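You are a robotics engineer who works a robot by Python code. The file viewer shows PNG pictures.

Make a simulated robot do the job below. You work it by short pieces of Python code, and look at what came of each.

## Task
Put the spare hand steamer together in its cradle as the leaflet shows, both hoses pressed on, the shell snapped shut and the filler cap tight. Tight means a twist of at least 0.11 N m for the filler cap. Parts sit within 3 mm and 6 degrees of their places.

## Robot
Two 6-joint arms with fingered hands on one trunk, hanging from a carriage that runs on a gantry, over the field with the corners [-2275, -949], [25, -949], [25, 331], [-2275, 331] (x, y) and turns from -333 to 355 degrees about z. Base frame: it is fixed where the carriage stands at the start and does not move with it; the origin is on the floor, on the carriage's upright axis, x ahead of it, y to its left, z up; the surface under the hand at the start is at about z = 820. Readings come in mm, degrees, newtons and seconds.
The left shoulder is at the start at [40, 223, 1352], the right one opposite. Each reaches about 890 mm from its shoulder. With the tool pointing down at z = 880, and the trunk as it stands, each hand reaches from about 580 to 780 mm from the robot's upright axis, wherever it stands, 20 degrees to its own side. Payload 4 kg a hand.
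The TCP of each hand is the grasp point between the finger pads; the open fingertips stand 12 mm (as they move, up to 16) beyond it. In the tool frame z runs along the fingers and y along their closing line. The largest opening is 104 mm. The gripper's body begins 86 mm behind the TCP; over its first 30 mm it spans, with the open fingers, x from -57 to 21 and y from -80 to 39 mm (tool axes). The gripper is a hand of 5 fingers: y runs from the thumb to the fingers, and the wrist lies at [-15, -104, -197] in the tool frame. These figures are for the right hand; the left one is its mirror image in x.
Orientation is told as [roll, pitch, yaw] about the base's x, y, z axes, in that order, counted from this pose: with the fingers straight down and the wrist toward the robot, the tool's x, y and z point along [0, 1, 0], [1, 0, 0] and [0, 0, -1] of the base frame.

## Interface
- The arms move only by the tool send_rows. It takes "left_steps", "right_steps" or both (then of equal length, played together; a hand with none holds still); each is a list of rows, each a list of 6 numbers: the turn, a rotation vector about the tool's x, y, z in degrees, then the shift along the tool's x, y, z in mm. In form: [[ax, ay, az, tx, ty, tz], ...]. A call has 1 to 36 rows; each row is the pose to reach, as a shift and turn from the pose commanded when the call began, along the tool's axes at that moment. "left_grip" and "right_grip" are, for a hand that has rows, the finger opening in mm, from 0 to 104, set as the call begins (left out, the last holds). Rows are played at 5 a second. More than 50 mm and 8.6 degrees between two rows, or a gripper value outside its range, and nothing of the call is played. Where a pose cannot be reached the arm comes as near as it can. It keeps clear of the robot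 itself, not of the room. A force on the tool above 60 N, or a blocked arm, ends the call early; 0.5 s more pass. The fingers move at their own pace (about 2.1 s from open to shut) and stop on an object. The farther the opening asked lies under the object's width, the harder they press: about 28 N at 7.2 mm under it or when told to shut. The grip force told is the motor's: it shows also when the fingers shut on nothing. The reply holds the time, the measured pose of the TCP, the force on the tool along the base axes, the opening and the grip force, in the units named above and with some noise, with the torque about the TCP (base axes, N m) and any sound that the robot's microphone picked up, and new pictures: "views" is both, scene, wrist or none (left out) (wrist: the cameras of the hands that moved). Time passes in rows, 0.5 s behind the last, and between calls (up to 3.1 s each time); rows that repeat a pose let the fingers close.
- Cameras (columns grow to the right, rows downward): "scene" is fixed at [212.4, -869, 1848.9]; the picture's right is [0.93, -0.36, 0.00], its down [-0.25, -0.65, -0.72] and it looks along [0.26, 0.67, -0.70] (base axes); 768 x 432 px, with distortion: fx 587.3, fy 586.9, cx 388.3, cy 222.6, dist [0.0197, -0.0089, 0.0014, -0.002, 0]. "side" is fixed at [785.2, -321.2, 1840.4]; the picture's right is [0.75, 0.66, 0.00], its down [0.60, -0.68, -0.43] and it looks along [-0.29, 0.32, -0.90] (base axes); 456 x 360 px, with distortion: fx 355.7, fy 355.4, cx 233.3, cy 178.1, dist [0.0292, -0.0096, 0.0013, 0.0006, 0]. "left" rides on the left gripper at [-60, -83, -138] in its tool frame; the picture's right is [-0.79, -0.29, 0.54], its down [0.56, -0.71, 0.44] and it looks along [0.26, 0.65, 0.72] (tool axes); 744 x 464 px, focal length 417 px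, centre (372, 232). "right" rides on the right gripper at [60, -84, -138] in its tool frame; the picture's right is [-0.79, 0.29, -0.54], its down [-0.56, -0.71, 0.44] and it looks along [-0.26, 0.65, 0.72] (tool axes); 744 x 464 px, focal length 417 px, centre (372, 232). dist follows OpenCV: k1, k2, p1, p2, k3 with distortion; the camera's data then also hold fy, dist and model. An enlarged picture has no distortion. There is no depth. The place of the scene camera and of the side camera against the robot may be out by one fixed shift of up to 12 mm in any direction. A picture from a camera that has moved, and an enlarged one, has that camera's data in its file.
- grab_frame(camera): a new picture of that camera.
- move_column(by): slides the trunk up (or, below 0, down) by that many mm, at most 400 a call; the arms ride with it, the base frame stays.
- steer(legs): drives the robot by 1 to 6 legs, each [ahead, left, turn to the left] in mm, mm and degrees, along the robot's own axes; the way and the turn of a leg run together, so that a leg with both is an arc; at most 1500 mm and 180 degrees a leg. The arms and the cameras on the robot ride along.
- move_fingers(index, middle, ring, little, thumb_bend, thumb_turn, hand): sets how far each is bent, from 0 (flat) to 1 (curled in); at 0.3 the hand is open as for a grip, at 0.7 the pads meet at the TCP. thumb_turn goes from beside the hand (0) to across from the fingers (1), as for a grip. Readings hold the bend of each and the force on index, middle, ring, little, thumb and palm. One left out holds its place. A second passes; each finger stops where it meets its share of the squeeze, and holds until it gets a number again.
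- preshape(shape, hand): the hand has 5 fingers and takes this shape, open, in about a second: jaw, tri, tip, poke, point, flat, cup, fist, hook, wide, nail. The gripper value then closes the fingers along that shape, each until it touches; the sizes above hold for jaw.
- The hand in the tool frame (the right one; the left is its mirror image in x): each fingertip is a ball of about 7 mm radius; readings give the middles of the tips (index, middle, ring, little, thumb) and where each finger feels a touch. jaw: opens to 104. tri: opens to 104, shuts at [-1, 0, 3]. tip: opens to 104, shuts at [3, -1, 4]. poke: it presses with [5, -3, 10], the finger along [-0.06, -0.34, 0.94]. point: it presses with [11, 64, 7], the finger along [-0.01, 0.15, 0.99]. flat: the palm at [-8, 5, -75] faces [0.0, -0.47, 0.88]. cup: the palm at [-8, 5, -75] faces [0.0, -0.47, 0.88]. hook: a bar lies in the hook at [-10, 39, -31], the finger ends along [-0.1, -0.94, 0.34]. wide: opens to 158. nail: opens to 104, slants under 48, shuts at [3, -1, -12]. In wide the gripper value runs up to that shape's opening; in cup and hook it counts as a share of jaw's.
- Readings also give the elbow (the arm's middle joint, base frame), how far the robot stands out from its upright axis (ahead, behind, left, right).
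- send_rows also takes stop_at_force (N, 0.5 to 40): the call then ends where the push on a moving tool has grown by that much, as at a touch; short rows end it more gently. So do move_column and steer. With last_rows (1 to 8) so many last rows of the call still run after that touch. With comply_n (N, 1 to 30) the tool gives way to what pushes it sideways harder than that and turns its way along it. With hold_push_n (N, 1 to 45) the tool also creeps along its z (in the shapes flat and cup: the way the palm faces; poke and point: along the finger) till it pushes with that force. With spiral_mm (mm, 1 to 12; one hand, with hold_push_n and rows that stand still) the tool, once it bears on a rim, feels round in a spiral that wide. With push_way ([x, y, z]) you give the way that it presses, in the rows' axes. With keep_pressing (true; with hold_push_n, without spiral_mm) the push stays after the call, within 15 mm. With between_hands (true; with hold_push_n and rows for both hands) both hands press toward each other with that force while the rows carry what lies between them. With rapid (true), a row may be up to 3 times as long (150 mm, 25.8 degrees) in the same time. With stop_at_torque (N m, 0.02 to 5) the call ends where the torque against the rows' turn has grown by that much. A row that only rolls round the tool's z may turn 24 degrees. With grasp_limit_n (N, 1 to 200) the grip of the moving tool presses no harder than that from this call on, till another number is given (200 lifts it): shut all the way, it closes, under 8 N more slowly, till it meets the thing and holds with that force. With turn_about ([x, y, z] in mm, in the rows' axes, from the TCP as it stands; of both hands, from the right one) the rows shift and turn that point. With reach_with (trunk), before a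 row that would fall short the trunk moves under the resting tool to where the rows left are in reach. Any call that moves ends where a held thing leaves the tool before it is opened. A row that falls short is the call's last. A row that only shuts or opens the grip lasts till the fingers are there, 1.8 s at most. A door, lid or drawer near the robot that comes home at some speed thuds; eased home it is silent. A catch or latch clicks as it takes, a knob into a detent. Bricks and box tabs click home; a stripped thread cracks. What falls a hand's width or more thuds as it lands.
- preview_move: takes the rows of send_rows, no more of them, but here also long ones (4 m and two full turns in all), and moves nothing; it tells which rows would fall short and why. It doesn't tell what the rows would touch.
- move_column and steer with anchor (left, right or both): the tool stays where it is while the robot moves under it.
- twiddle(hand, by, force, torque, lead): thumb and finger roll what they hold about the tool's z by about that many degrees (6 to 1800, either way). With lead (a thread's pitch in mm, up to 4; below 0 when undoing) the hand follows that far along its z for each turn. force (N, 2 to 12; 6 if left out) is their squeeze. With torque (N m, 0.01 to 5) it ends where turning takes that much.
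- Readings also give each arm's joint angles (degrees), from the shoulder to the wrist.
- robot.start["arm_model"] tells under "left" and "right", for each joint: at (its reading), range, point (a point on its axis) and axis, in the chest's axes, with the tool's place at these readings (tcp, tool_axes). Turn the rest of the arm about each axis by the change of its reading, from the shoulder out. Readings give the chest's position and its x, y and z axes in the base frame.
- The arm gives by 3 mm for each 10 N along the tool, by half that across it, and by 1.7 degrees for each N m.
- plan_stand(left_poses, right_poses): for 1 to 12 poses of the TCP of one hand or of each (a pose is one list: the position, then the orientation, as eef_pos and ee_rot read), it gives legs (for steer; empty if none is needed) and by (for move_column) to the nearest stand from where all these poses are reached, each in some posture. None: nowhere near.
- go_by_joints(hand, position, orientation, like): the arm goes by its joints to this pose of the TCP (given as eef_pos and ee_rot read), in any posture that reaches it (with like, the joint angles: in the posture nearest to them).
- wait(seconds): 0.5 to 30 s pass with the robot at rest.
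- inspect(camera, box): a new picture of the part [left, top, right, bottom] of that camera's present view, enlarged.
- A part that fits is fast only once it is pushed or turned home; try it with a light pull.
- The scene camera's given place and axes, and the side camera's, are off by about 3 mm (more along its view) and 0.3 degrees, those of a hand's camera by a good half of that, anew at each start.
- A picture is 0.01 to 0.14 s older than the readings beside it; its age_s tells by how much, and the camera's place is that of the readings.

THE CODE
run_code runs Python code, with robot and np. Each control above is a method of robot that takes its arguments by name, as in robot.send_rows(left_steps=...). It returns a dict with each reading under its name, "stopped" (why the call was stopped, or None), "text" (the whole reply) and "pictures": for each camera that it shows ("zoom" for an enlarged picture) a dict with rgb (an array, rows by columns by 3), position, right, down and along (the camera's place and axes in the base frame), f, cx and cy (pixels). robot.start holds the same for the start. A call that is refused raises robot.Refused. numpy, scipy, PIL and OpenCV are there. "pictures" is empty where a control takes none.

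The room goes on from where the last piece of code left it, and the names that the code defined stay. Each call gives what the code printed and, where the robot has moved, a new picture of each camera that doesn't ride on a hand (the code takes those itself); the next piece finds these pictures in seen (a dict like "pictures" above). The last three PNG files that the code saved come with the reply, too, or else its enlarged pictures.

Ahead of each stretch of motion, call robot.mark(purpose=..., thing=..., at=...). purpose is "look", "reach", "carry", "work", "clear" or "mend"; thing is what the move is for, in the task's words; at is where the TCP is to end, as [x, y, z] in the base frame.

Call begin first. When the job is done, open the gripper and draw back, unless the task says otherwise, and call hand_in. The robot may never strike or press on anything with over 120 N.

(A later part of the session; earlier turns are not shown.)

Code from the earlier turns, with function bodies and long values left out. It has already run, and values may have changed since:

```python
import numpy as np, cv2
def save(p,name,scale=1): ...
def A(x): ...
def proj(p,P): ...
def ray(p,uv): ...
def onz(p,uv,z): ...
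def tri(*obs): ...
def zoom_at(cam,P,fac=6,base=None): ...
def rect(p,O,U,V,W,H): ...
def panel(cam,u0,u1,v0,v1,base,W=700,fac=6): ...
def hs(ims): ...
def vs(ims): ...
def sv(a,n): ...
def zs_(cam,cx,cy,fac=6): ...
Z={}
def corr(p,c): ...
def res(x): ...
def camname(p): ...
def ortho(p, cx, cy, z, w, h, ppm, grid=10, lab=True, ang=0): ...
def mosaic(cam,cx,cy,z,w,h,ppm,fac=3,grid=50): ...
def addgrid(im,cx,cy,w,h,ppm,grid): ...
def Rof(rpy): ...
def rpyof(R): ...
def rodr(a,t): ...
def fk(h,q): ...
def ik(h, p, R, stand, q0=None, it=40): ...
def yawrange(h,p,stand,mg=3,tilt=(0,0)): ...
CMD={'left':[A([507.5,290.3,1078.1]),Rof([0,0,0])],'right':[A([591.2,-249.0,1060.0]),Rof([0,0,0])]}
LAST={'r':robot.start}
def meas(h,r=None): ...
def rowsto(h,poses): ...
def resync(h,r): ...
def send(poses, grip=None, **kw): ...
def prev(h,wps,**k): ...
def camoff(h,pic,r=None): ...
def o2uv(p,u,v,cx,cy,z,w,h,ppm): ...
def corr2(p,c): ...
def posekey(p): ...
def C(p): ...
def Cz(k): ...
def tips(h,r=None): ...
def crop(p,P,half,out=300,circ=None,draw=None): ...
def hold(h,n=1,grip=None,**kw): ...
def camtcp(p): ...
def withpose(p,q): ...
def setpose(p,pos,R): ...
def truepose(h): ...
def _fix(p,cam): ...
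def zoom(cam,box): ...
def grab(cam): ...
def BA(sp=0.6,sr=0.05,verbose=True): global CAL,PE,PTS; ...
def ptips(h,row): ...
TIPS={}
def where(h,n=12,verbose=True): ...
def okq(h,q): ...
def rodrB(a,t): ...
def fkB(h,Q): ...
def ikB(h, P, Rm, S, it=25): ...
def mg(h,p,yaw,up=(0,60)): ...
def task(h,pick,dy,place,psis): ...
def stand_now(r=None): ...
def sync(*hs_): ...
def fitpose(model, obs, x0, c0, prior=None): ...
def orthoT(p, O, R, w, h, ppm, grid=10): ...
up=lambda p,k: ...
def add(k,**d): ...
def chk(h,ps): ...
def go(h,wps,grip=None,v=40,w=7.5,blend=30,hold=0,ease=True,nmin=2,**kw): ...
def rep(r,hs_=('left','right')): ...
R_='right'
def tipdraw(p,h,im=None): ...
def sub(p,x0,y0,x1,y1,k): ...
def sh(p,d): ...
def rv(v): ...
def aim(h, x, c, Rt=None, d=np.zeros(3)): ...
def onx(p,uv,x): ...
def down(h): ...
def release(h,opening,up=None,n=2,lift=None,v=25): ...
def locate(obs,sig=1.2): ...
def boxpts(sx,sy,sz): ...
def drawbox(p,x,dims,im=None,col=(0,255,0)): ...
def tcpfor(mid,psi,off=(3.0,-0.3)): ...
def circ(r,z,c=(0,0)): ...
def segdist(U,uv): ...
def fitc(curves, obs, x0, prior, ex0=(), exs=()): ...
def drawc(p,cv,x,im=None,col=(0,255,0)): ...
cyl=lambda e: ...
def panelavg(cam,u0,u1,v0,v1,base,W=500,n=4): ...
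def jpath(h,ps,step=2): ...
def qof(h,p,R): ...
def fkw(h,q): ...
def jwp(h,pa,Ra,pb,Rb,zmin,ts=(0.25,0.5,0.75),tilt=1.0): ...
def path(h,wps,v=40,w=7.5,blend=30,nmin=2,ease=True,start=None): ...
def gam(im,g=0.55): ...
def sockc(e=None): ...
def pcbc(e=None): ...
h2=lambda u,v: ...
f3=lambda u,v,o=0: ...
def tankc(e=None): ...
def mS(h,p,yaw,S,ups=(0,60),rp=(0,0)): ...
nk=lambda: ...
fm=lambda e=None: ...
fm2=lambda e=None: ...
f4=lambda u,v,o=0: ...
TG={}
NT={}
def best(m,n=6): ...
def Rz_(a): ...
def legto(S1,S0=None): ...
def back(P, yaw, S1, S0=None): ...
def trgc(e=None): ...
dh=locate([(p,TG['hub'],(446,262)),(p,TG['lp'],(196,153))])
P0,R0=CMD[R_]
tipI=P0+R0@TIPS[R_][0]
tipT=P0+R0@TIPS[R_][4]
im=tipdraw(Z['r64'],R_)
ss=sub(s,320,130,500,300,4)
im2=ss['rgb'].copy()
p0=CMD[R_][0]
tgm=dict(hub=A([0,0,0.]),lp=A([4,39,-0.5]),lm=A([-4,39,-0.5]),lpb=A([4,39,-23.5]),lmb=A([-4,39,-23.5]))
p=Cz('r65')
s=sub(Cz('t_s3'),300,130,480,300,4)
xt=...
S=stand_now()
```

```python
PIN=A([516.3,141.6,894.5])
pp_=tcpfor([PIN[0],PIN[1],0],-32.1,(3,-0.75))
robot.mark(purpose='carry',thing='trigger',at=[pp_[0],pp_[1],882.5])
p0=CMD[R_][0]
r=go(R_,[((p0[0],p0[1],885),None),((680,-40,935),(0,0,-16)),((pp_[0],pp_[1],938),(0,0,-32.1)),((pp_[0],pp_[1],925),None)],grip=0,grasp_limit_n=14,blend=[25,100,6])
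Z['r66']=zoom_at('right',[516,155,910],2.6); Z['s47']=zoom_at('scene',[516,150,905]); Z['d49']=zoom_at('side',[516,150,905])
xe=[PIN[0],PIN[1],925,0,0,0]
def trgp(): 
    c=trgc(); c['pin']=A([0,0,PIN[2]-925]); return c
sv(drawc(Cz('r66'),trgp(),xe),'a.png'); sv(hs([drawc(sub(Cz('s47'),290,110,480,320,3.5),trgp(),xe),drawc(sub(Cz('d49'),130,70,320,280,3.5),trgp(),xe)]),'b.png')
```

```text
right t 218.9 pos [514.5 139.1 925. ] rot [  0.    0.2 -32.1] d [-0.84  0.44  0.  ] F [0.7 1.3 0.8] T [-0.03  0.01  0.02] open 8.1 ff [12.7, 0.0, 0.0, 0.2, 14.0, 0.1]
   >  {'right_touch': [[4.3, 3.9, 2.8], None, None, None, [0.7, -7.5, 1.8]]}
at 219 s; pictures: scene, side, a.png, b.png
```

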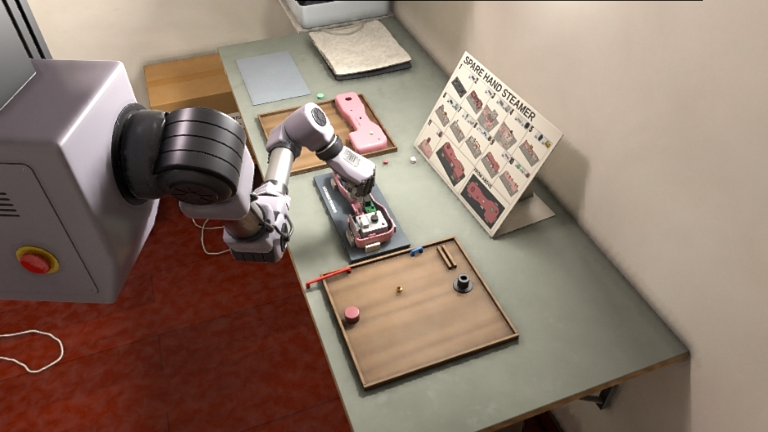

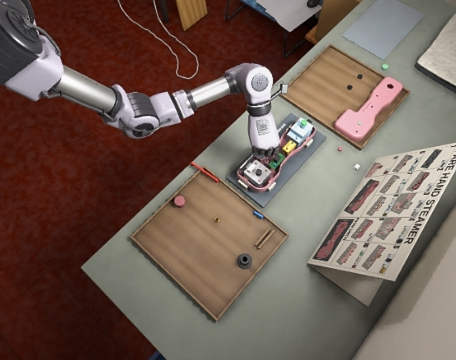

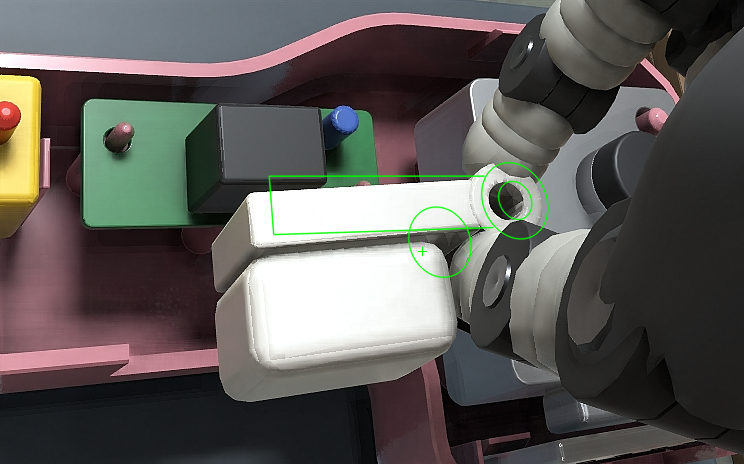

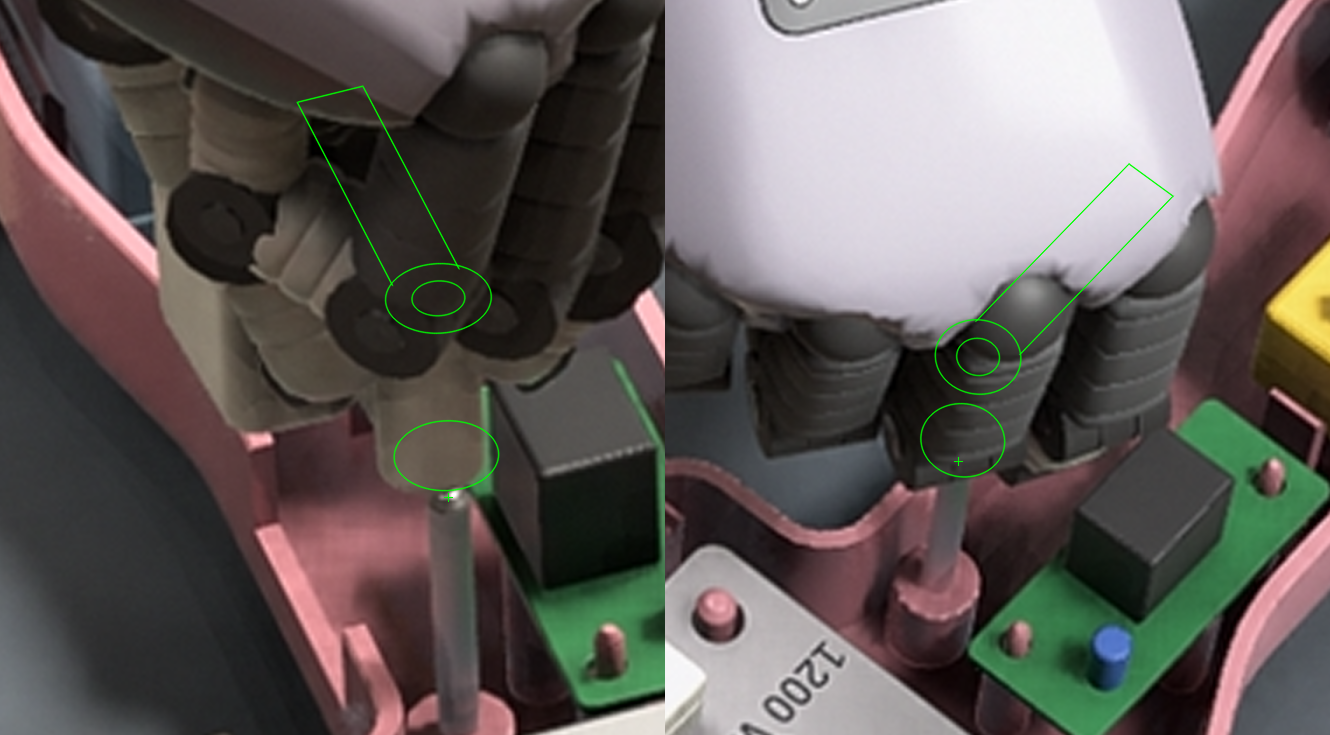

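```python
p=Cz('r66'); s=sub(Cz('s47'),290,110,480,320,3.5)
dh=locate([(p,NT['cap'],(345,120)),(p,NT['red'],(7,114)),(p,NT['blk_mp'],(221,183)),(p,NT['blk_mm'],(327,179)),(p,NT['blk_pm'],(319,107)),(p,NT['n+top_i'],(129,346)),(p,'c_pin1',(125,130))])
def trg2(e=None):
    c=trgc(); c.update(tgm); c['bb']=A([[-20,10.5,-21],[-20,39,-21]]); return c
pp=sh(p,dh)
obs=[(pp,'hub',[(506,201)]),(pp,'lp',[(248,193)]),(pp,'lm',[(255,250)]),(pp,'lpb',[(211,241)]),(pp,'lmb',[(218,294)]),(pp,'l',[(460,181),(460,230),(350,187),(350,241)]),(pp,'o',[(470,200),(541,205),(500,165)]),(s,'ob',[(377,450),(400,483),(430,491),(470,478),(484,450)])]
xt=fitc(trg2,obs,[PIN[0],PIN[1],925,0,0,0],[3,3,3,10,10,10])
print('hub bottom',xt[:3]+rv(xt[3:])@A([0,0,-24]),'pin',PIN, 'pin in scene',onz(s,(451,501),894))
sv(hs([drawc(pp,trg2(),xt),drawc(s,trg2(),xt)]),'a.png')
```

```text
hand off [-1.36 -1.15  1.19] res [-0.6, -0.1, 0.4, -0.2, -0.3, -0.5, 1.5, 0.1, 0.3, 0.2, -0.7, -0.3, -0.5, 0.8]
fit [514.63 142.26 926.68  -6.08   1.92   1.15] res [0.2, -0.0, 0.0, -0.1, -0.2, 0.0, 0.0, 0.1, -0.4, 0.0, 0.2, 0.3, 0.1, 0.1, -0.2, 0.2, 0.2, -0.4, 0.2, -0.2, -0.1, -0.3]
hub bottom [513.86 139.7  902.83] pin [516.3 141.6 894.5] pin in scene [516.62 141.36 894.  ]
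at 219 s; pictures: a.png
```

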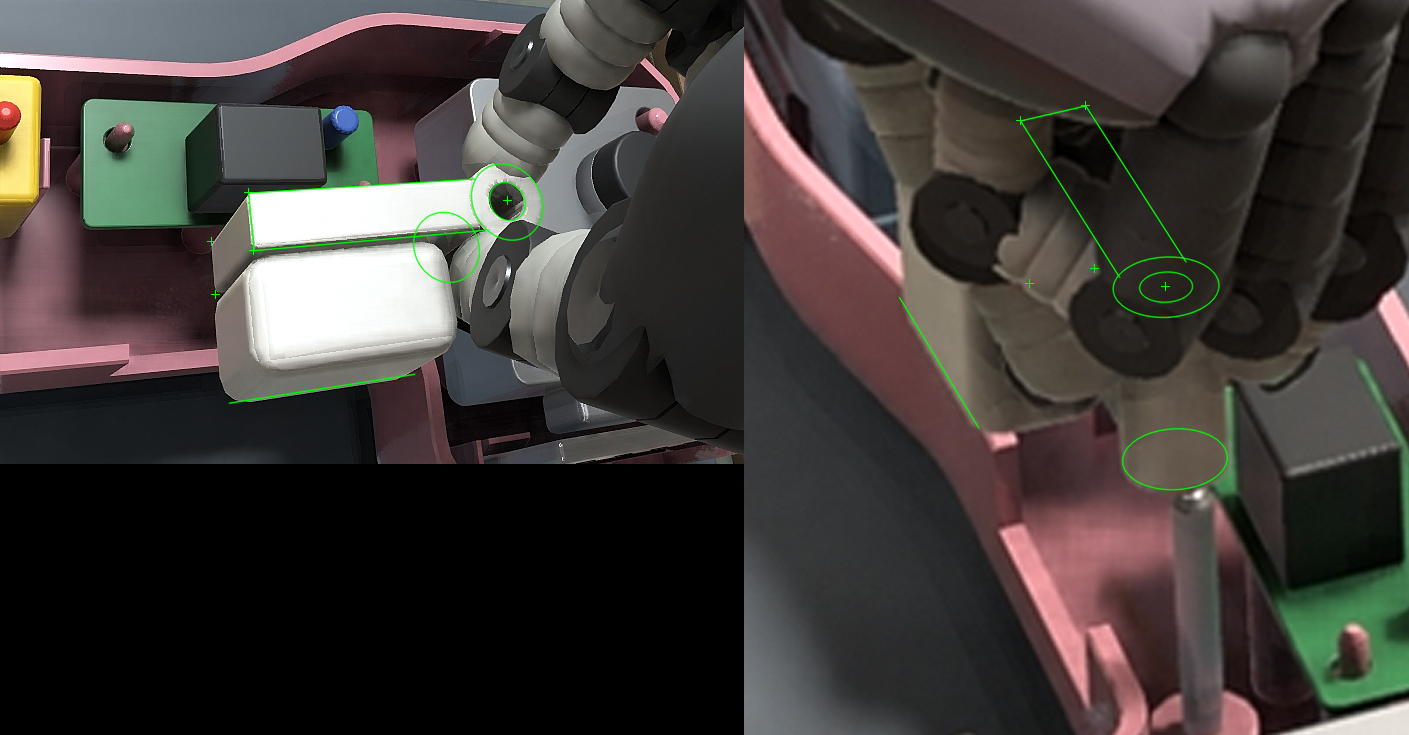

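```python
q,Rq=aim(R_,xt,[516.45,141.5,922.5],None,dh); print(q,rpyof(Rq))
r=go(R_,[(q,Rq)],v=4,w=2.5)
Z['r67']=zoom_at('right',[516,155,910],2.6); Z['s48']=zoom_at('scene',[516,150,905]); Z['d50']=zoom_at('side',[516,150,905])
xe=[516.45,141.5,922.5,0,0,0]
sv(drawc(sh(Cz('r67'),dh),trg2(),xe),'a.png'); sv(hs([drawc(sub(Cz('s48'),290,110,480,320,3.5),trg2(),xe),drawc(sub(Cz('d50'),130,70,320,280,3.5),trg2(),xe)]),'b.png')
```

```text
[517.09 138.   920.3 ] [  6.16   1.67 -33.16]
right t 220.2 pos [517.  137.5 921.4] rot [  6.4   1.7 -33. ] d [-0.09 -0.5   1.1 ] F [-0.4 -0.2  0.3] T [ 0.03 -0.03  0.02] open 6.3 ff [11.8, 0.0, 0.0, 0.0, 13.3, 0.0]
   >  {'right_touch': [[5.4, 3.5, 4.4], None, None, None, [0.9, -6.8, 2.3]]}
at 220 s; pictures: scene, side, a.png, b.png
```

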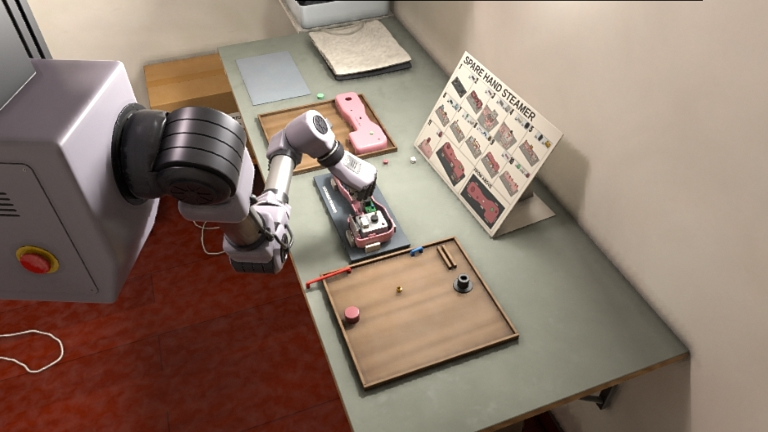

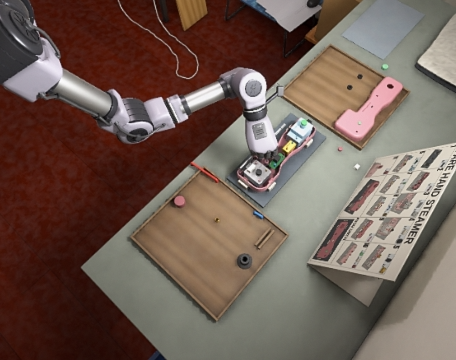

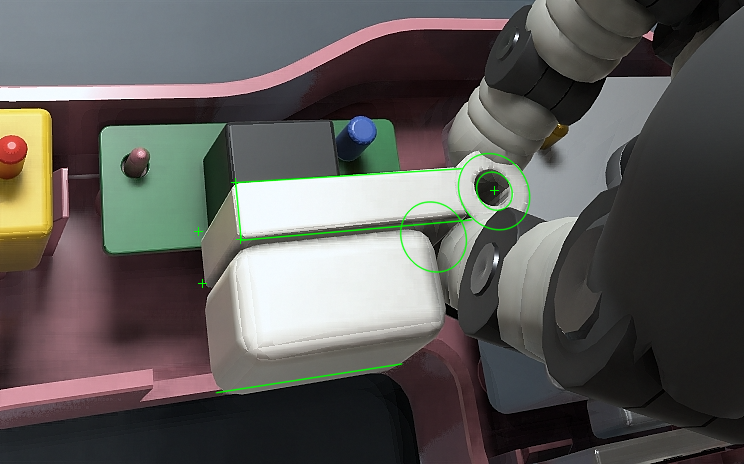

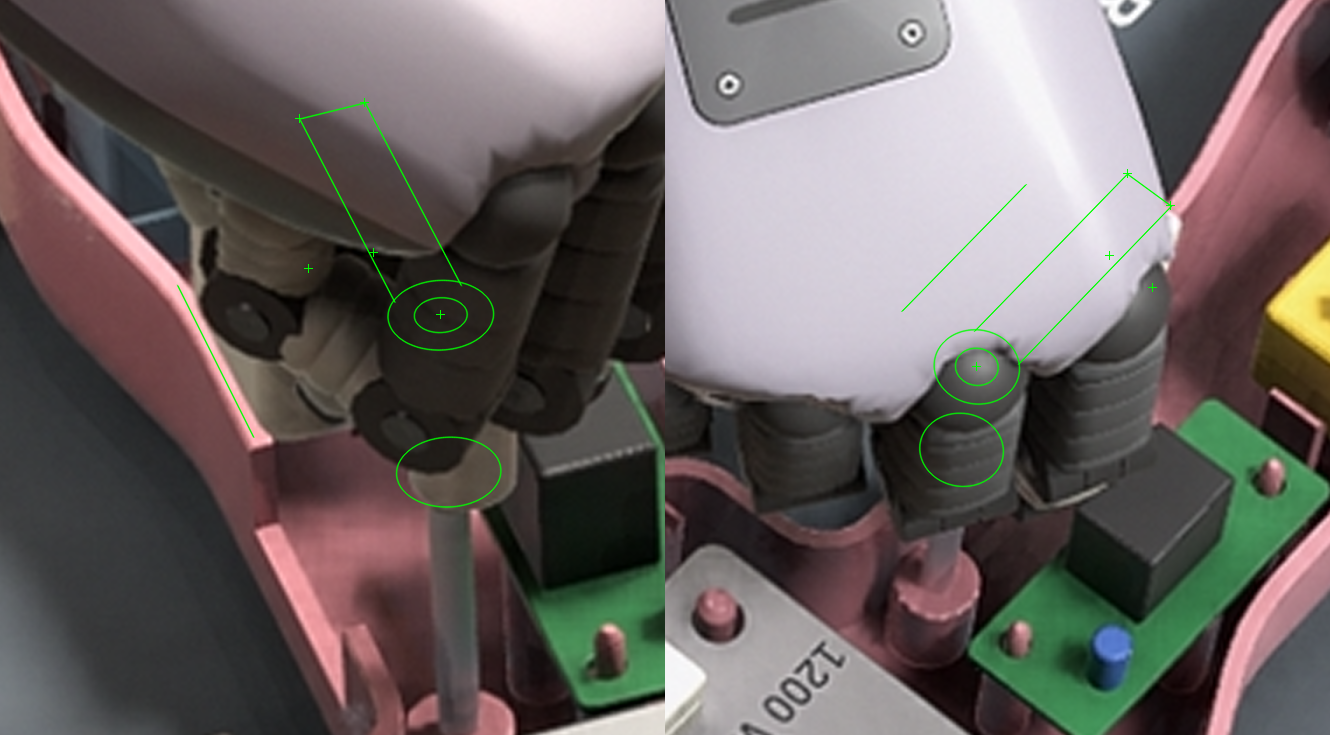

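```python
p=Cz('r67'); s=sub(Cz('s48'),290,110,480,320,3.5)
p6=Cz('r66'); 
dh2=locate([(p,NT['cap'],(362,130)),(p,NT['red'],(11,148)),(p,NT['blk_pm'],(333,122)),(p,NT['n+top_i'],(153,371)),(p,'c_pin1',(141,156))])
dh1=locate([(p6,NT['cap'],(345,120)),(p6,NT['red'],(7,114)),(p6,NT['blk_pm'],(319,107)),(p6,NT['n+top_i'],(129,346)),(p6,'c_pin1',(125,130))])
pp=sh(p,dh2)
obs=[(pp,'hub',[(492,189)]),(pp,'lp',[(234,183)]),(pp,'lm',[(241,240)]),(pp,'lpb',[(200,235)]),(pp,'lmb',[(206,287)]),(pp,'l',[(450,169),(450,220),(350,175),(350,230)]),(s,'ob',[(409,478),(430,503),(462,511),(500,500),(516,470)])]
xt=fitc(trg2,obs,[PIN[0],PIN[1],922.5,0,0,0],[3,3,3,10,10,10])
hb=xt[:3]+rv(xt[3:])@A([0,0,-24]); print('hub bottom',hb)
```

```text
hand off [ 1.03 -0.74 -0.18] res [-0.1, -0.2, 0.7, -0.1, 0.3, -0.4, -0.4, 0.0, -0.5, 0.6]
hand off [-1.03 -1.32 -0.01] res [-0.2, -0.2, 0.5, -0.3, 0.7, 0.1, -0.5, -0.2, -0.4, 0.7]
fit [518.97 141.88 921.14  -0.94   1.7   -0.11] res [0.3, 0.1, 0.0, -0.0, -0.1, -0.1, 0.0, 0.1, -0.2, 0.1, 0.1, 0.1, -0.0, -0.1, -0.3, -0.0, -0.1, 0.1, -0.1]
hub bottom [518.26 141.49 897.15]
at 220 s; pictures: none, as the robot has not moved
```

```python
p0,R=CMD[R_]
R2=rv([0.5,-1.2,0])@R
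ps=[(p0+A([-1.0,0,-0.3]),R),(p0+A([-1.8,0,-1.0]),R2)]+[(p0+A([-2.0,0,-1-z]),R2) for z in [1.5,3,5,7.5,10,13,16,19,22,25,28,31,33.5,36,38,40]]
chk(R_,ps)
r=send({R_:ps},stop_at_force=4)
print(CMD[R_][0])
Z['r68']=zoom_at('right',[516,155,880],2.6); Z['s49']=zoom_at('scene',[516,150,885]); Z['d51']=zoom_at('side',[516,150,885])
xe=[516.45,141.5,882.5,0,0,0]
sv(drawc(Cz('r68'),trg2(),xe),'a.png'); sv(hs([drawc(sub(Cz('s49'),290,110,480,320,3.5),trg2(),xe),drawc(sub(Cz('d51'),130,70,320,280,3.5),trg2(),xe)]),'b.png')
```

```text
right t 224.5 pos [515.8 138.  881.5] rot [  7.3   0.9 -32.9] d [-0.16 -0.27  0.42] F [-1.  -1.6  1.3] T [-0.01  0.02  0.03] open 6.3 ff [12.4, 0.1, 0.0, 0.0, 16.3, 0.1]
   > stopped in row 18 (right hand): the force on the tool changed by as much as was asked; the commanded pose now lies on the row's line, as far along as the tool got {'right_touch': [[6.0, 3.9, 3.8], None, None, None, [1.6, -8.6, 3.5]]}
[515.96 138.27 881.08]
at 225 s; pictures: scene, side, a.png, b.png
```

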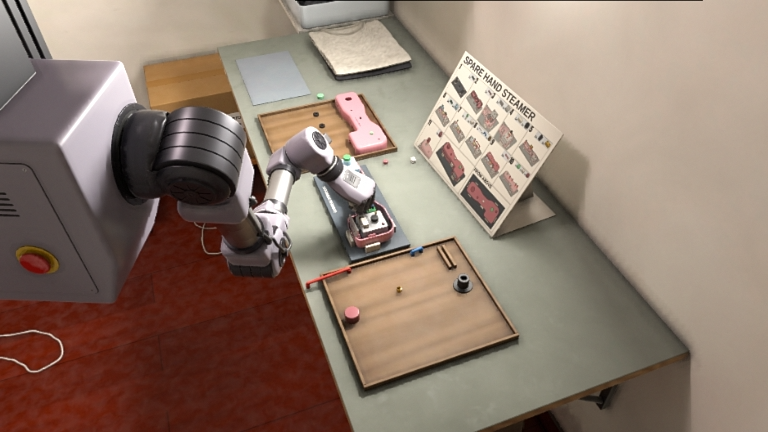

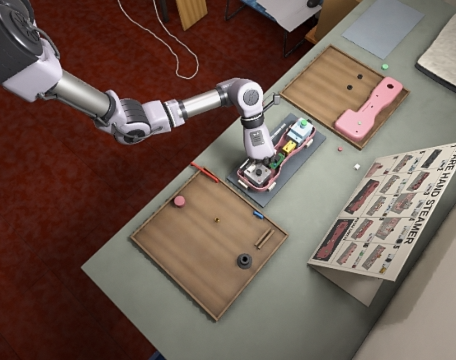

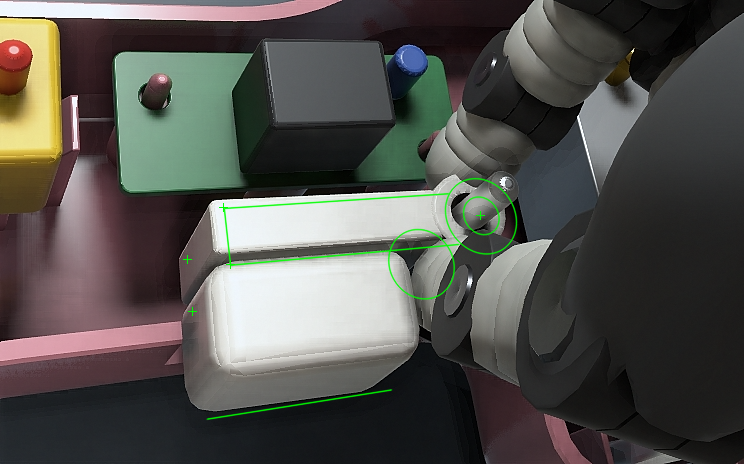

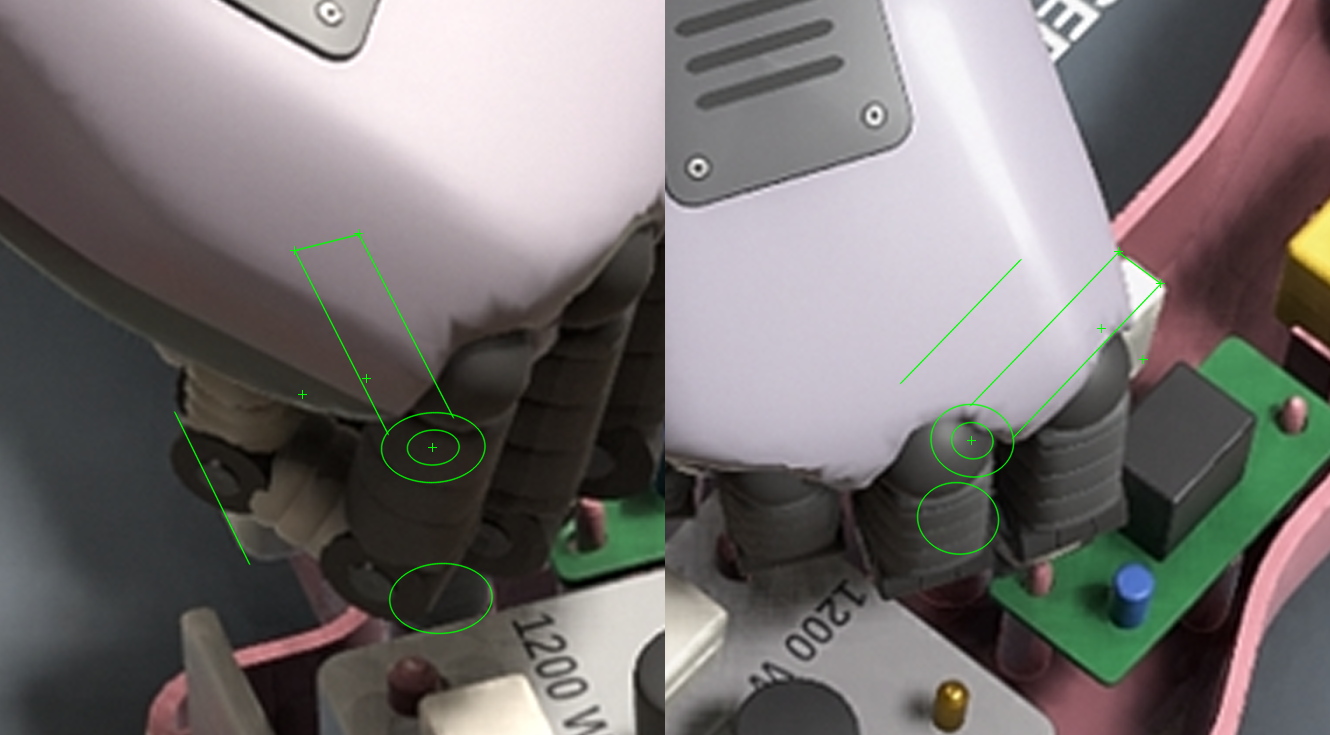

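```python
robot.mark(purpose='work',thing='trigger',at=[515.8,138,880.8])
r=hold(R_,4,hold_push_n=8,push_way=down(R_))
Z['r69']=zoom_at('right',[516,155,880],2.6)
sv(drawc(Cz('r69'),trg2(),xe),'a.png')
Z['h_s']=zoom_at('scene',[388,-12,835]); Z['h_d']=zoom_at('side',[388,-12,835])
sv(up(sub(Z['h_s'],180,100,600,330,1),3),'b.png'); sv(up(sub(Z['h_d'],100,70,360,290,1),4),'c.png')
```

```text
right t 225.6 pos [515.9 138.5 881.3] rot [  7.5   1.  -32.8] d [-0.58 -0.77  2.45] F [-3.4 -4.1  7.9] T [0.08 0.07 0.01] open 6.5 ff [12.9, 0.1, 0.0, 0.0, 23.7, 0.1]
   >  {'right_mean force': [-2.18, -3.1, 6.25], 'right_touch': [[5.7, 5.7, 4.1], None, None, None, [1.8, -9.8, 4.8]]}
at 226 s; pictures: scene, side, a.png, b.png, c.png
```

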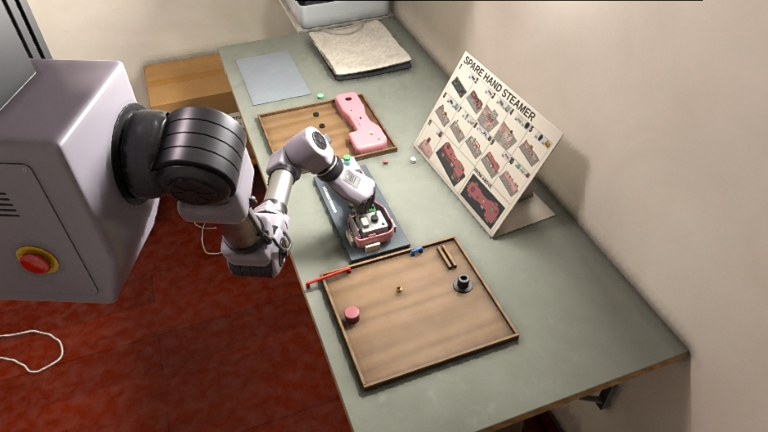

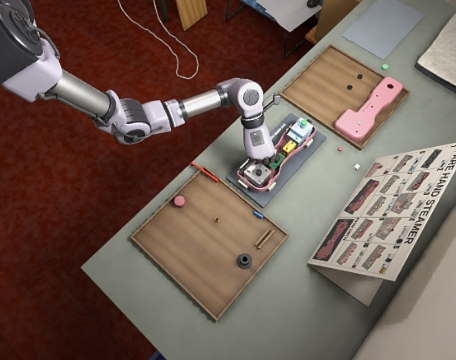

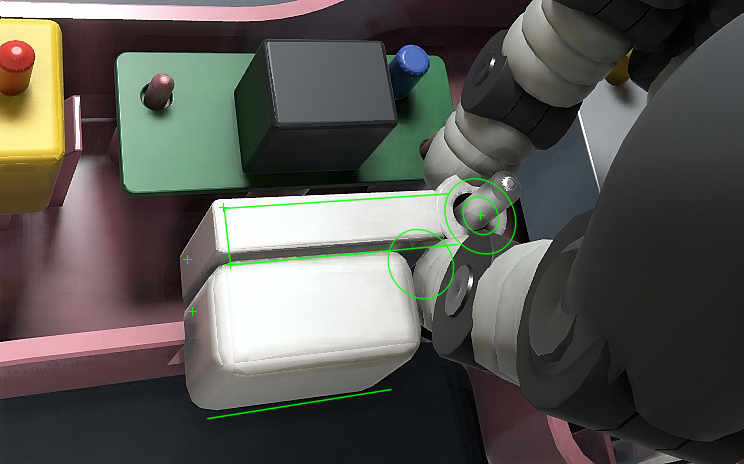

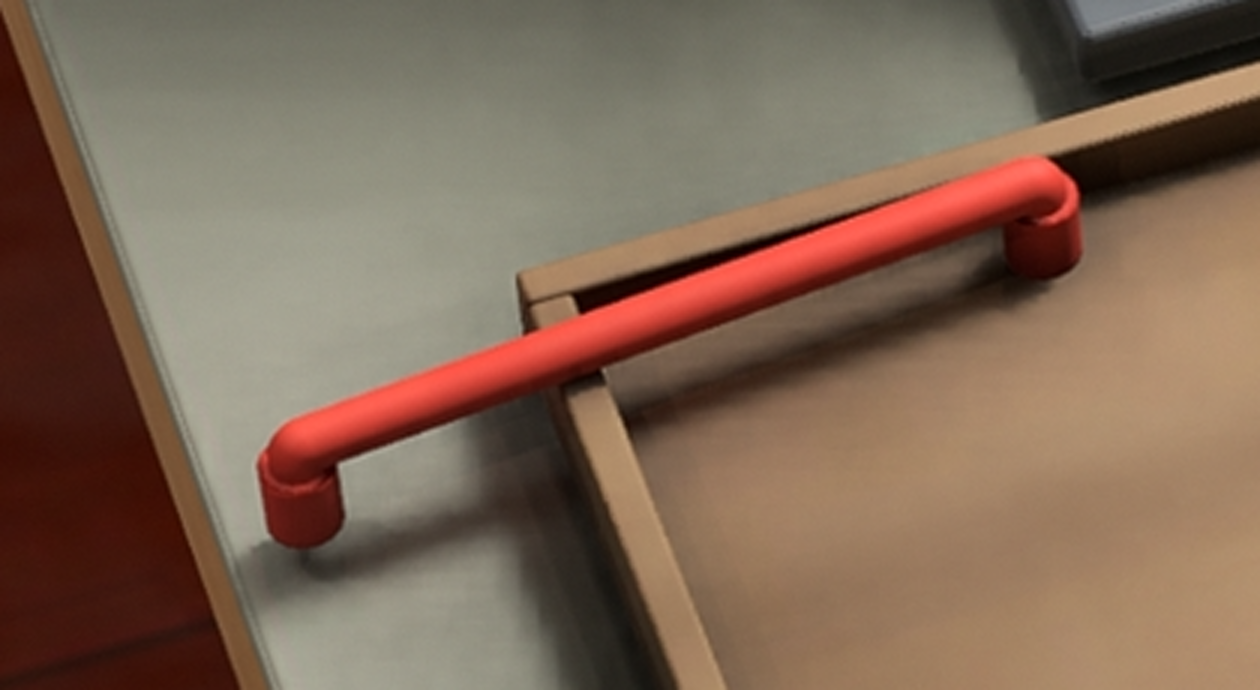

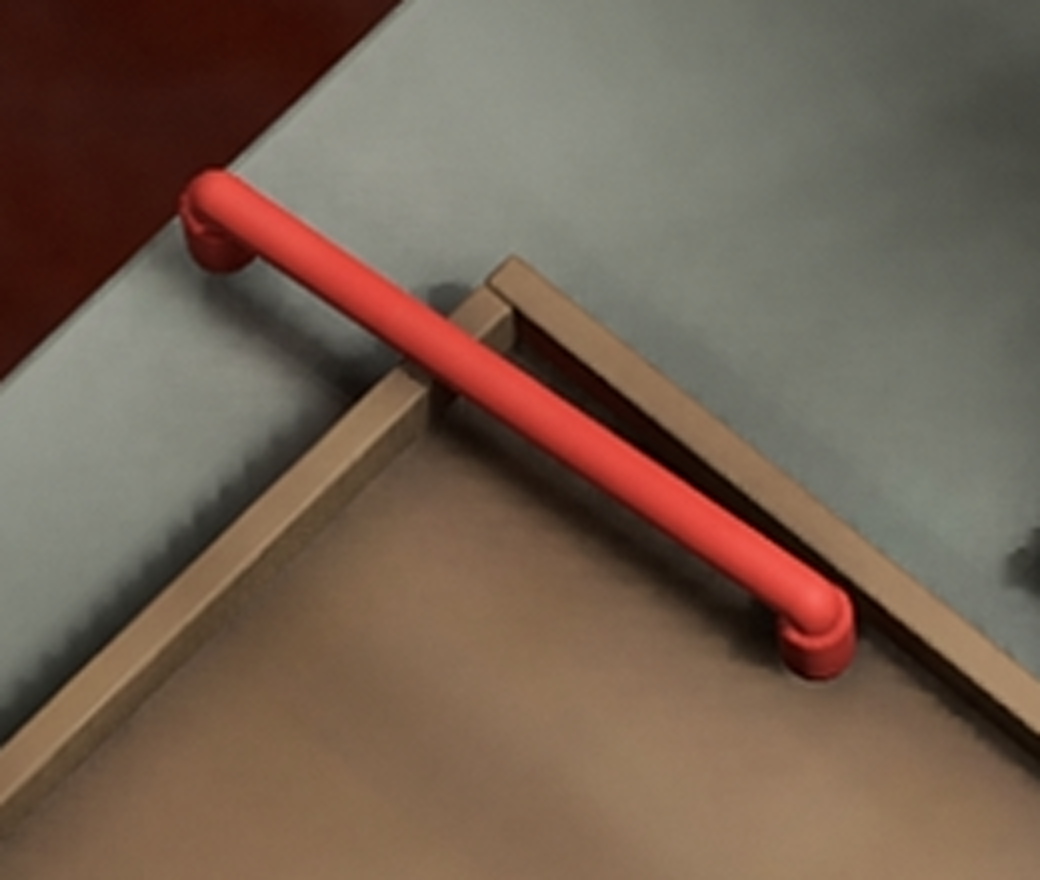

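```python
s=sub(Cz('h_s'),180,100,600,330,1); d=sub(Cz('h_d'),100,70,360,290,1)
HS={}
for n,a,b in [('endA',(302,446),(214,195)),('endB',(1036,183),(813,607)),('cupAb',(305,519),(222,240)),('cupBb',(1044,251),(817,645)),('cupAt',(297,468),(215,212)),('cupBt',(1043,199),(816,622)),('corner',(518,272),(512,256)),('wall_in',(572,294),(518,303))]:
    HS[n],e=tri((s,f3(*a)),(d,f4(*b))); print(n,HS[n],e)
def hosec(e,L=None):
    L=e[0]; hb,hc,rc,ins=e[1],e[2],e[3],e[4]
    return dict(Ab=circ(rc,0,(0,-L/2)),Bb=circ(rc,0,(0,L/2)),At=circ(rc,hc,(0,-L/2)),Bt=circ(rc,hc,(0,L/2)),eA=A([0,-L/2+ins,hb]),eB=A([0,L/2-ins,hb]),bar=A([[0,-L/2+ins,hb],[0,L/2-ins,hb]]))
s3=sub(s,0,0,420,230,3); d4=sub(d,0,0,260,220,4)
obs=[(s3,'eA',[(301,445)]),(s3,'eB',[(1035,182)]),(d4,'eA',[(213,194)]),(d4,'eB',[(812,606)]),
 (s3,'Ab',[(266,525),(280,543),(300,548),(330,538),(343,515)]),(s3,'Bb',[(1007,255),(1022,274),(1045,278),(1070,270),(1082,245)]),
 (s3,'At',[(257,465),(275,492),(300,495),(325,487)]),(s3,'Bt',[(1030,227),(1060,222),(1079,195)]),
 (d4,'Ab',[(190,255),(205,269),(225,271),(250,257)]),(d4,'Bb',[(782,655),(800,674),(820,678),(843,668),(854,645)]),
 (d4,'At',[(178,208),(190,230)]),(d4,'Bt',[(778,625),(800,648),(830,648),(851,615)])]
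xr=fitc(hosec,obs,[388,-13,825,0,0,-84],[10,10,5,10,10,10],[101,15,10,5,2],[3,3,3,1,3])
sv(hs([drawc(s3,hosec(xr[6:]),xr)[100:600,200:1150],drawc(d4,hosec(xr[6:]),xr)[130:730,130:930]]),'a.png')
sv(ortho(d,390,-12,835,70,130,6),'b.png'); print(rv(xr[3:6]))
```

```text
endA [337.19 -11.08 839.23] [0.1, 0.1]
endB [436.18  -1.92 838.07] [0.4, 0.4]
cupAb [336.29 -10.76 825.03] [0.0, 0.0]
cupBb [436.19  -1.91 825.33] [0.1, 0.1]
cupAt [336.56 -10.96 834.63] [0.4, 0.4]
cupBt [436.86  -2.27 835.07] [0.4, 0.4]
corner [370.91  10.04 835.14] [0.2, 0.2]
wall_in [376.2    5.52 834.  ] [0.3, 0.3]
fit [386.44  -6.22 825.12   0.63   0.89 -84.9  100.43  13.41   9.94   4.83   0.47] res [-0.3, 0.2, 0.2, 0.1, 0.0, 0.1, -0.2, -0.6, -0.1, -0.2, -0.2, -0.1, 0.1, -0.0, -0.0, 0.1, 0.1, 0.0, -0.2, 0.0, 0.1, -0.2, 0.0, 0.2, 0.0, 0.0, -0.1, -0.1, 0.0, -0.0, 0.2, 0.2, 0.2, 0.1, 0.2, 0.1, -0.1, -0.2, -0.3, 0.1]
[[ 0.09  1.    0.  ]
 [-1.    0.09 -0.02]
 [-0.02 -0.    1.  ]]
at 226 s; pictures: a.png, b.png
```

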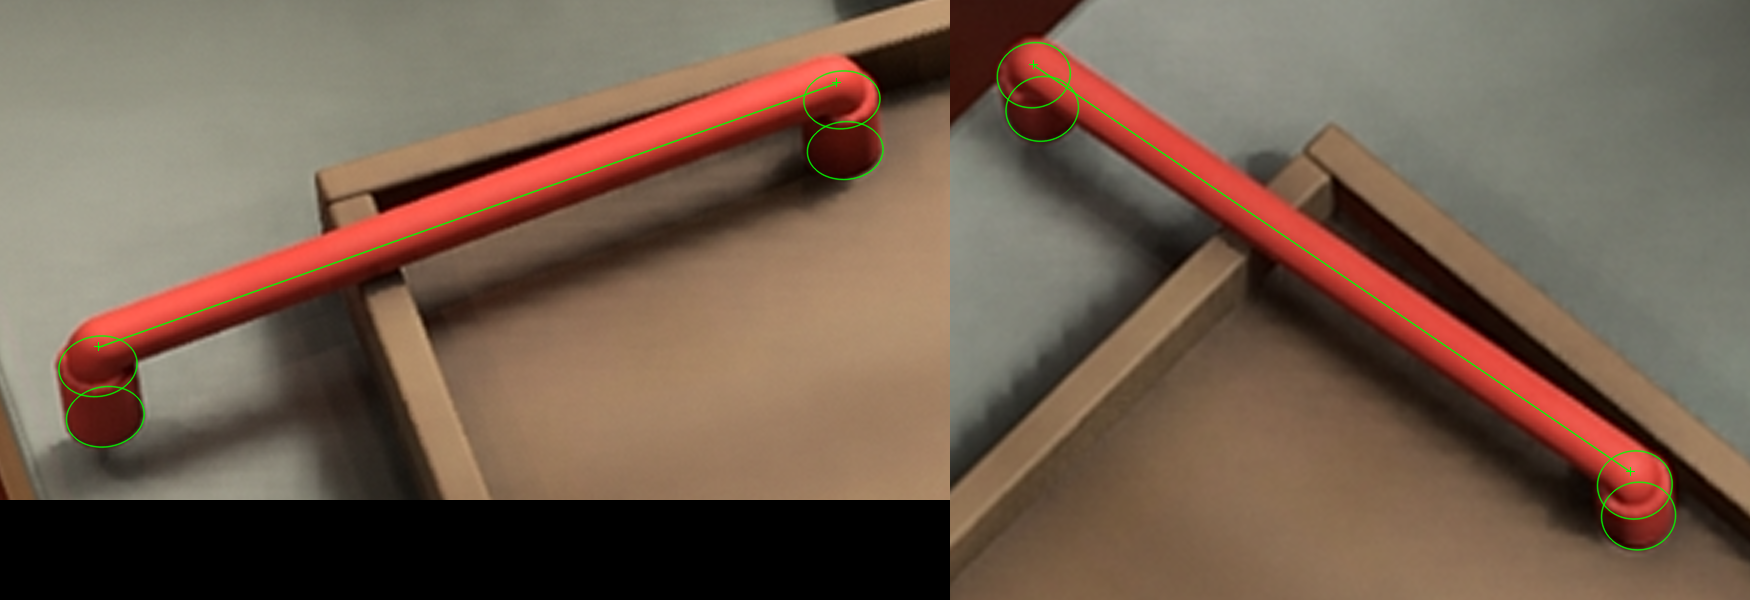

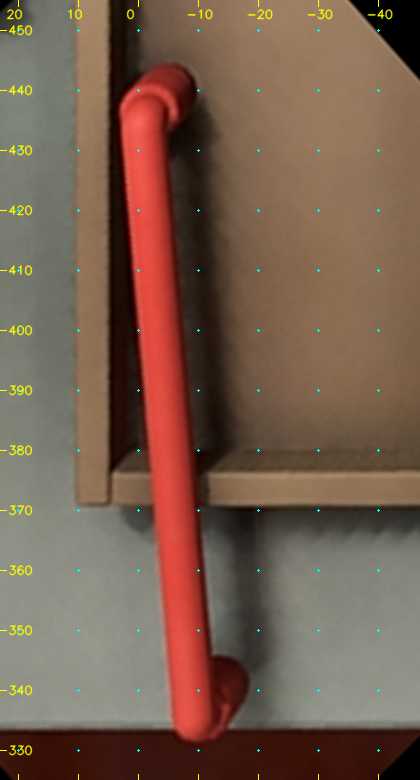

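```python
robot.mark(purpose='clear',thing='trigger',at=[514,134,925])
sync(R_)
p0,R=CMD[R_]
a=A([515.0,134.6,882.2])
ps=[(a+A([0.3,1.2,0]),R),(a,R),(a,R)]+path(R_,[(a+A([0,0,24]),None),(a+A([-8,-12,48]),(3,0,-22))],v=14,blend=8,start=(a,R))
chk(R_,ps); r=send({R_:ps},17)
r=robot.preshape(shape='tri',hand=R_); LAST['r']=r; sync(R_)
Z['r70']=zoom_at('right',[516,155,880],2.4); sv(drawc(Cz('r70'),trg2(),xe),'a.png')
HG=A([350.5,-8.6,843.3])
ps=path(R_,[((470,70,925),(0,0,25)),((HG[0]+8,HG[1]+4,895),(0,0,92)),((HG[0],HG[1],868),(0,0,95.1))],blend=[60,15])
jpath(R_,ps); print(len(ps)); chk(R_,ps)
```

```text
where right [514.48 138.58 878.32] [  7.17   0.97 -33.17] was [516.48 139.27 878.85] read [515.9 138.5 881.3] rms 0.27 tips [[6.0, 8.1, 4.2], [-10.1, -2.9, -58.8], [0.2, -10.9, 2.1]]
right t 227.6 pos [507.7 123.5 931.2] rot [  3.1   0.2 -22.2] d [0.7 0.9 1. ] F [ 0.4 -0.3 -0.1] T [-0.01  0.    0.01] open 17.4 ff [0.0, 0.1, 0.1, 0.0, 0.1, 0.0]
where right [507.21 122.67 929.77] [  3.02  -0.04 -22.  ] was [507.  122.6 930.2] read [507.7 123.5 930.8] rms 0.27 tips [[10.9, 57.9, 2.8], [-10.0, 59.1, 3.8], [-0.0, -59.0, 1.8]]
1 [505. 119. 929.] -19 [ 13.  -2.  86. -38. -93.  82.] 0.0 21
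3 [494. 105. 928.] -6 [  7.  -1.  94. -36. -87.  70.] 0.0 22
5 [482.  88. 926.] 9 [  1.   0. 102. -30. -82.  56.] 0.0 23
7 [466.  72. 923.] 23 [ -5.   2. 109. -23. -76.  44.] 0.0 25
9 [447.  56. 919.] 38 [-12.   4. 115. -14. -72.  31.] 0.0 27
11 [424.  39. 913.] 53 [-17.   7. 120.  -4. -67.  18.] 0.0 24
13 [400.  23. 906.] 67 [-23.  11. 124.   7. -64.   6.] 0.0 20
15 [376.   7. 900.] 82 [-27.  15. 126.  18. -62.  -7.] 0.0 18
17 [354.  -7. 880.] 94 [-29.  17. 126.  27. -60. -21.] 0.0 18
18 [350.  -9. 868.] 95 [-29.  16. 124.  28. -59. -24.] 0.0 20
18
at 231 s; pictures: scene, side, a.png
```

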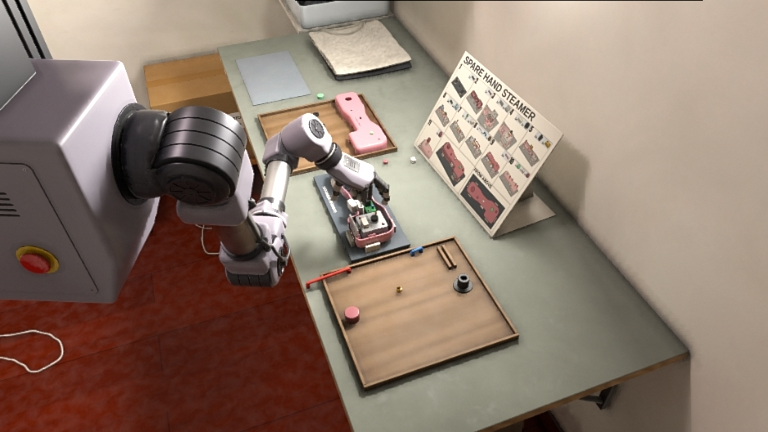

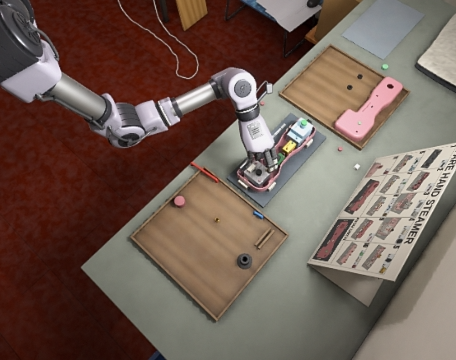

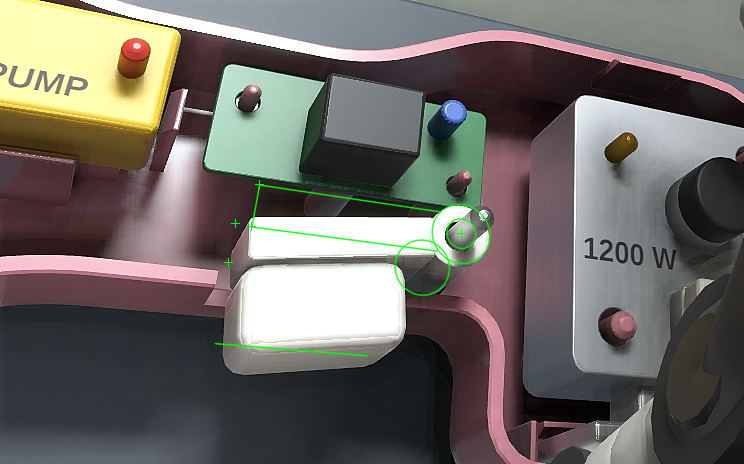

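```python
p=Cz('r70')
dh=locate([(p,NT['cap'],(454,113)),(p,NT['red'],(136,47)),(p,NT['blk_pm'],(423,93)),(p,NT['blk_mp'],(323,141)),(p,'c_pin1',(254,92)),(p,PIN,(485,215))])
pp=sh(p,dh)
obs=[(pp,'lp',[(248,217)]),(pp,'lm',[(248,258)]),(pp,'l',[(420,217),(420,258)]),(pp,'o',[(431,232),(455,205),(460,263),(490,240)])]
xt=fitc(trg2,obs,[516.4,141.5,882.5,0,0,8],[1,1,1,1,1,10])
Z['d52']=zoom_at('side',[510,165,880]); Z['s50']=zoom_at('scene',[510,165,880])
sv(hs([drawc(sub(Cz('s50'),290,110,480,320,3.5),trg2(),xt),drawc(sub(Cz('d52'),130,70,320,280,3.5),trg2(),xt)]),'b.png')
# where the tips would be for a thumb nudge
for yaw in(-22,0):
    R=Rof([0,0,yaw]); T=A([490,174,876]); P=T-R@TIPS[R_][4]; print(yaw,P,[P+R@TIPS[R_][i] for i in(0,1,2,3)])
```

```text
hand off [ 0.76  0.05 -0.16] res [-0.2, -0.2, 0.8, -0.2, 1.0, -0.1, -0.5, -0.6, -0.8, 0.4, -0.4, 0.6]
fit [516.44 142.13 883.51  -0.78   0.39   8.13] res [0.3, -0.2, 0.1, 0.4, 0.2, -0.3, 0.1, -0.1, 0.4, -0.2]
-22 [544.75 151.91 877.76] [array([602.51, 140.29, 874.96]), array([595.8 , 120.53, 874.  ]), array([528.59, 130.33, 933.95]), array([519.63, 116.68, 939.93])]
0 [549.04 174.02 877.76] [array([606.95, 184.89, 874.96]), array([608.13, 164.06, 874.  ]), array([542.14, 147.96, 933.95]), array([538.95, 131.95, 939.93])]
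at 234 s; pictures: b.png
```

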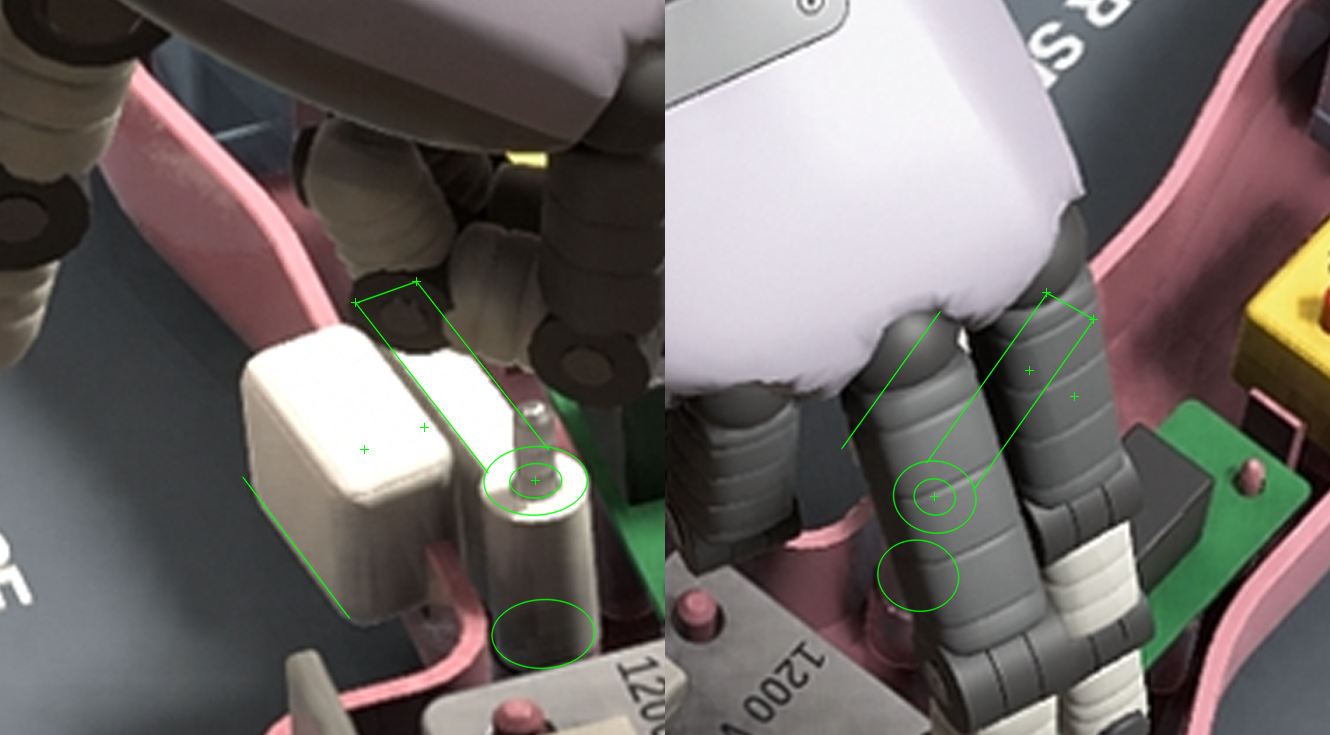

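```python
R=Rof([0,0,-12]); tp=lambda T: A(T)-R@TIPS[R_][4]
robot.mark(purpose='mend',thing='trigger',at=list(tp([487.8,173,876])))
r=go(R_,[(tp([477,173,905]),R),(tp([478,173,876]),R),(tp([483,173,876]),R)],v=16,blend=[12,4])
r=go(R_,[(tp([487.8,173,876]),R)],v=1.2,ease=False,stop_at_force=3)
Z['r71']=zoom_at('right',[512,165,880],2.4); Z['s51']=zoom_at('scene',[510,165,880])
xe=[516.4,141.7,883,0,0,0]
sv(drawc(Cz('r71'),trg2(),xe),'a.png'); sv(drawc(sub(Cz('s51'),290,110,480,320,3.5),trg2(),xe),'b.png')
```

```text
right t 236.5 pos [540.9 161.8 877.5] rot [ -0.1   0.1 -12. ] d [ 0.15  1.05 -0.26] F [ 0.1 -0.3 -0.2] T [-0.01  0.03 -0.01] open 97.8 ff [0.0, 0.0, 0.1, 0.0, 0.0, 0.1]
right t 238.1 pos [545.2 159.6 878.1] rot [ -0.1   0.1 -12. ] d [-0.35 -1.15  0.34] F [-0.5 -0.6  0. ] T [-0.03  0.02 -0.01] open 97.8 ff [0.0, 0.0, 0.1, 0.1, 0.1, 0.0]
at 239 s; pictures: scene, side, a.png, b.png
```

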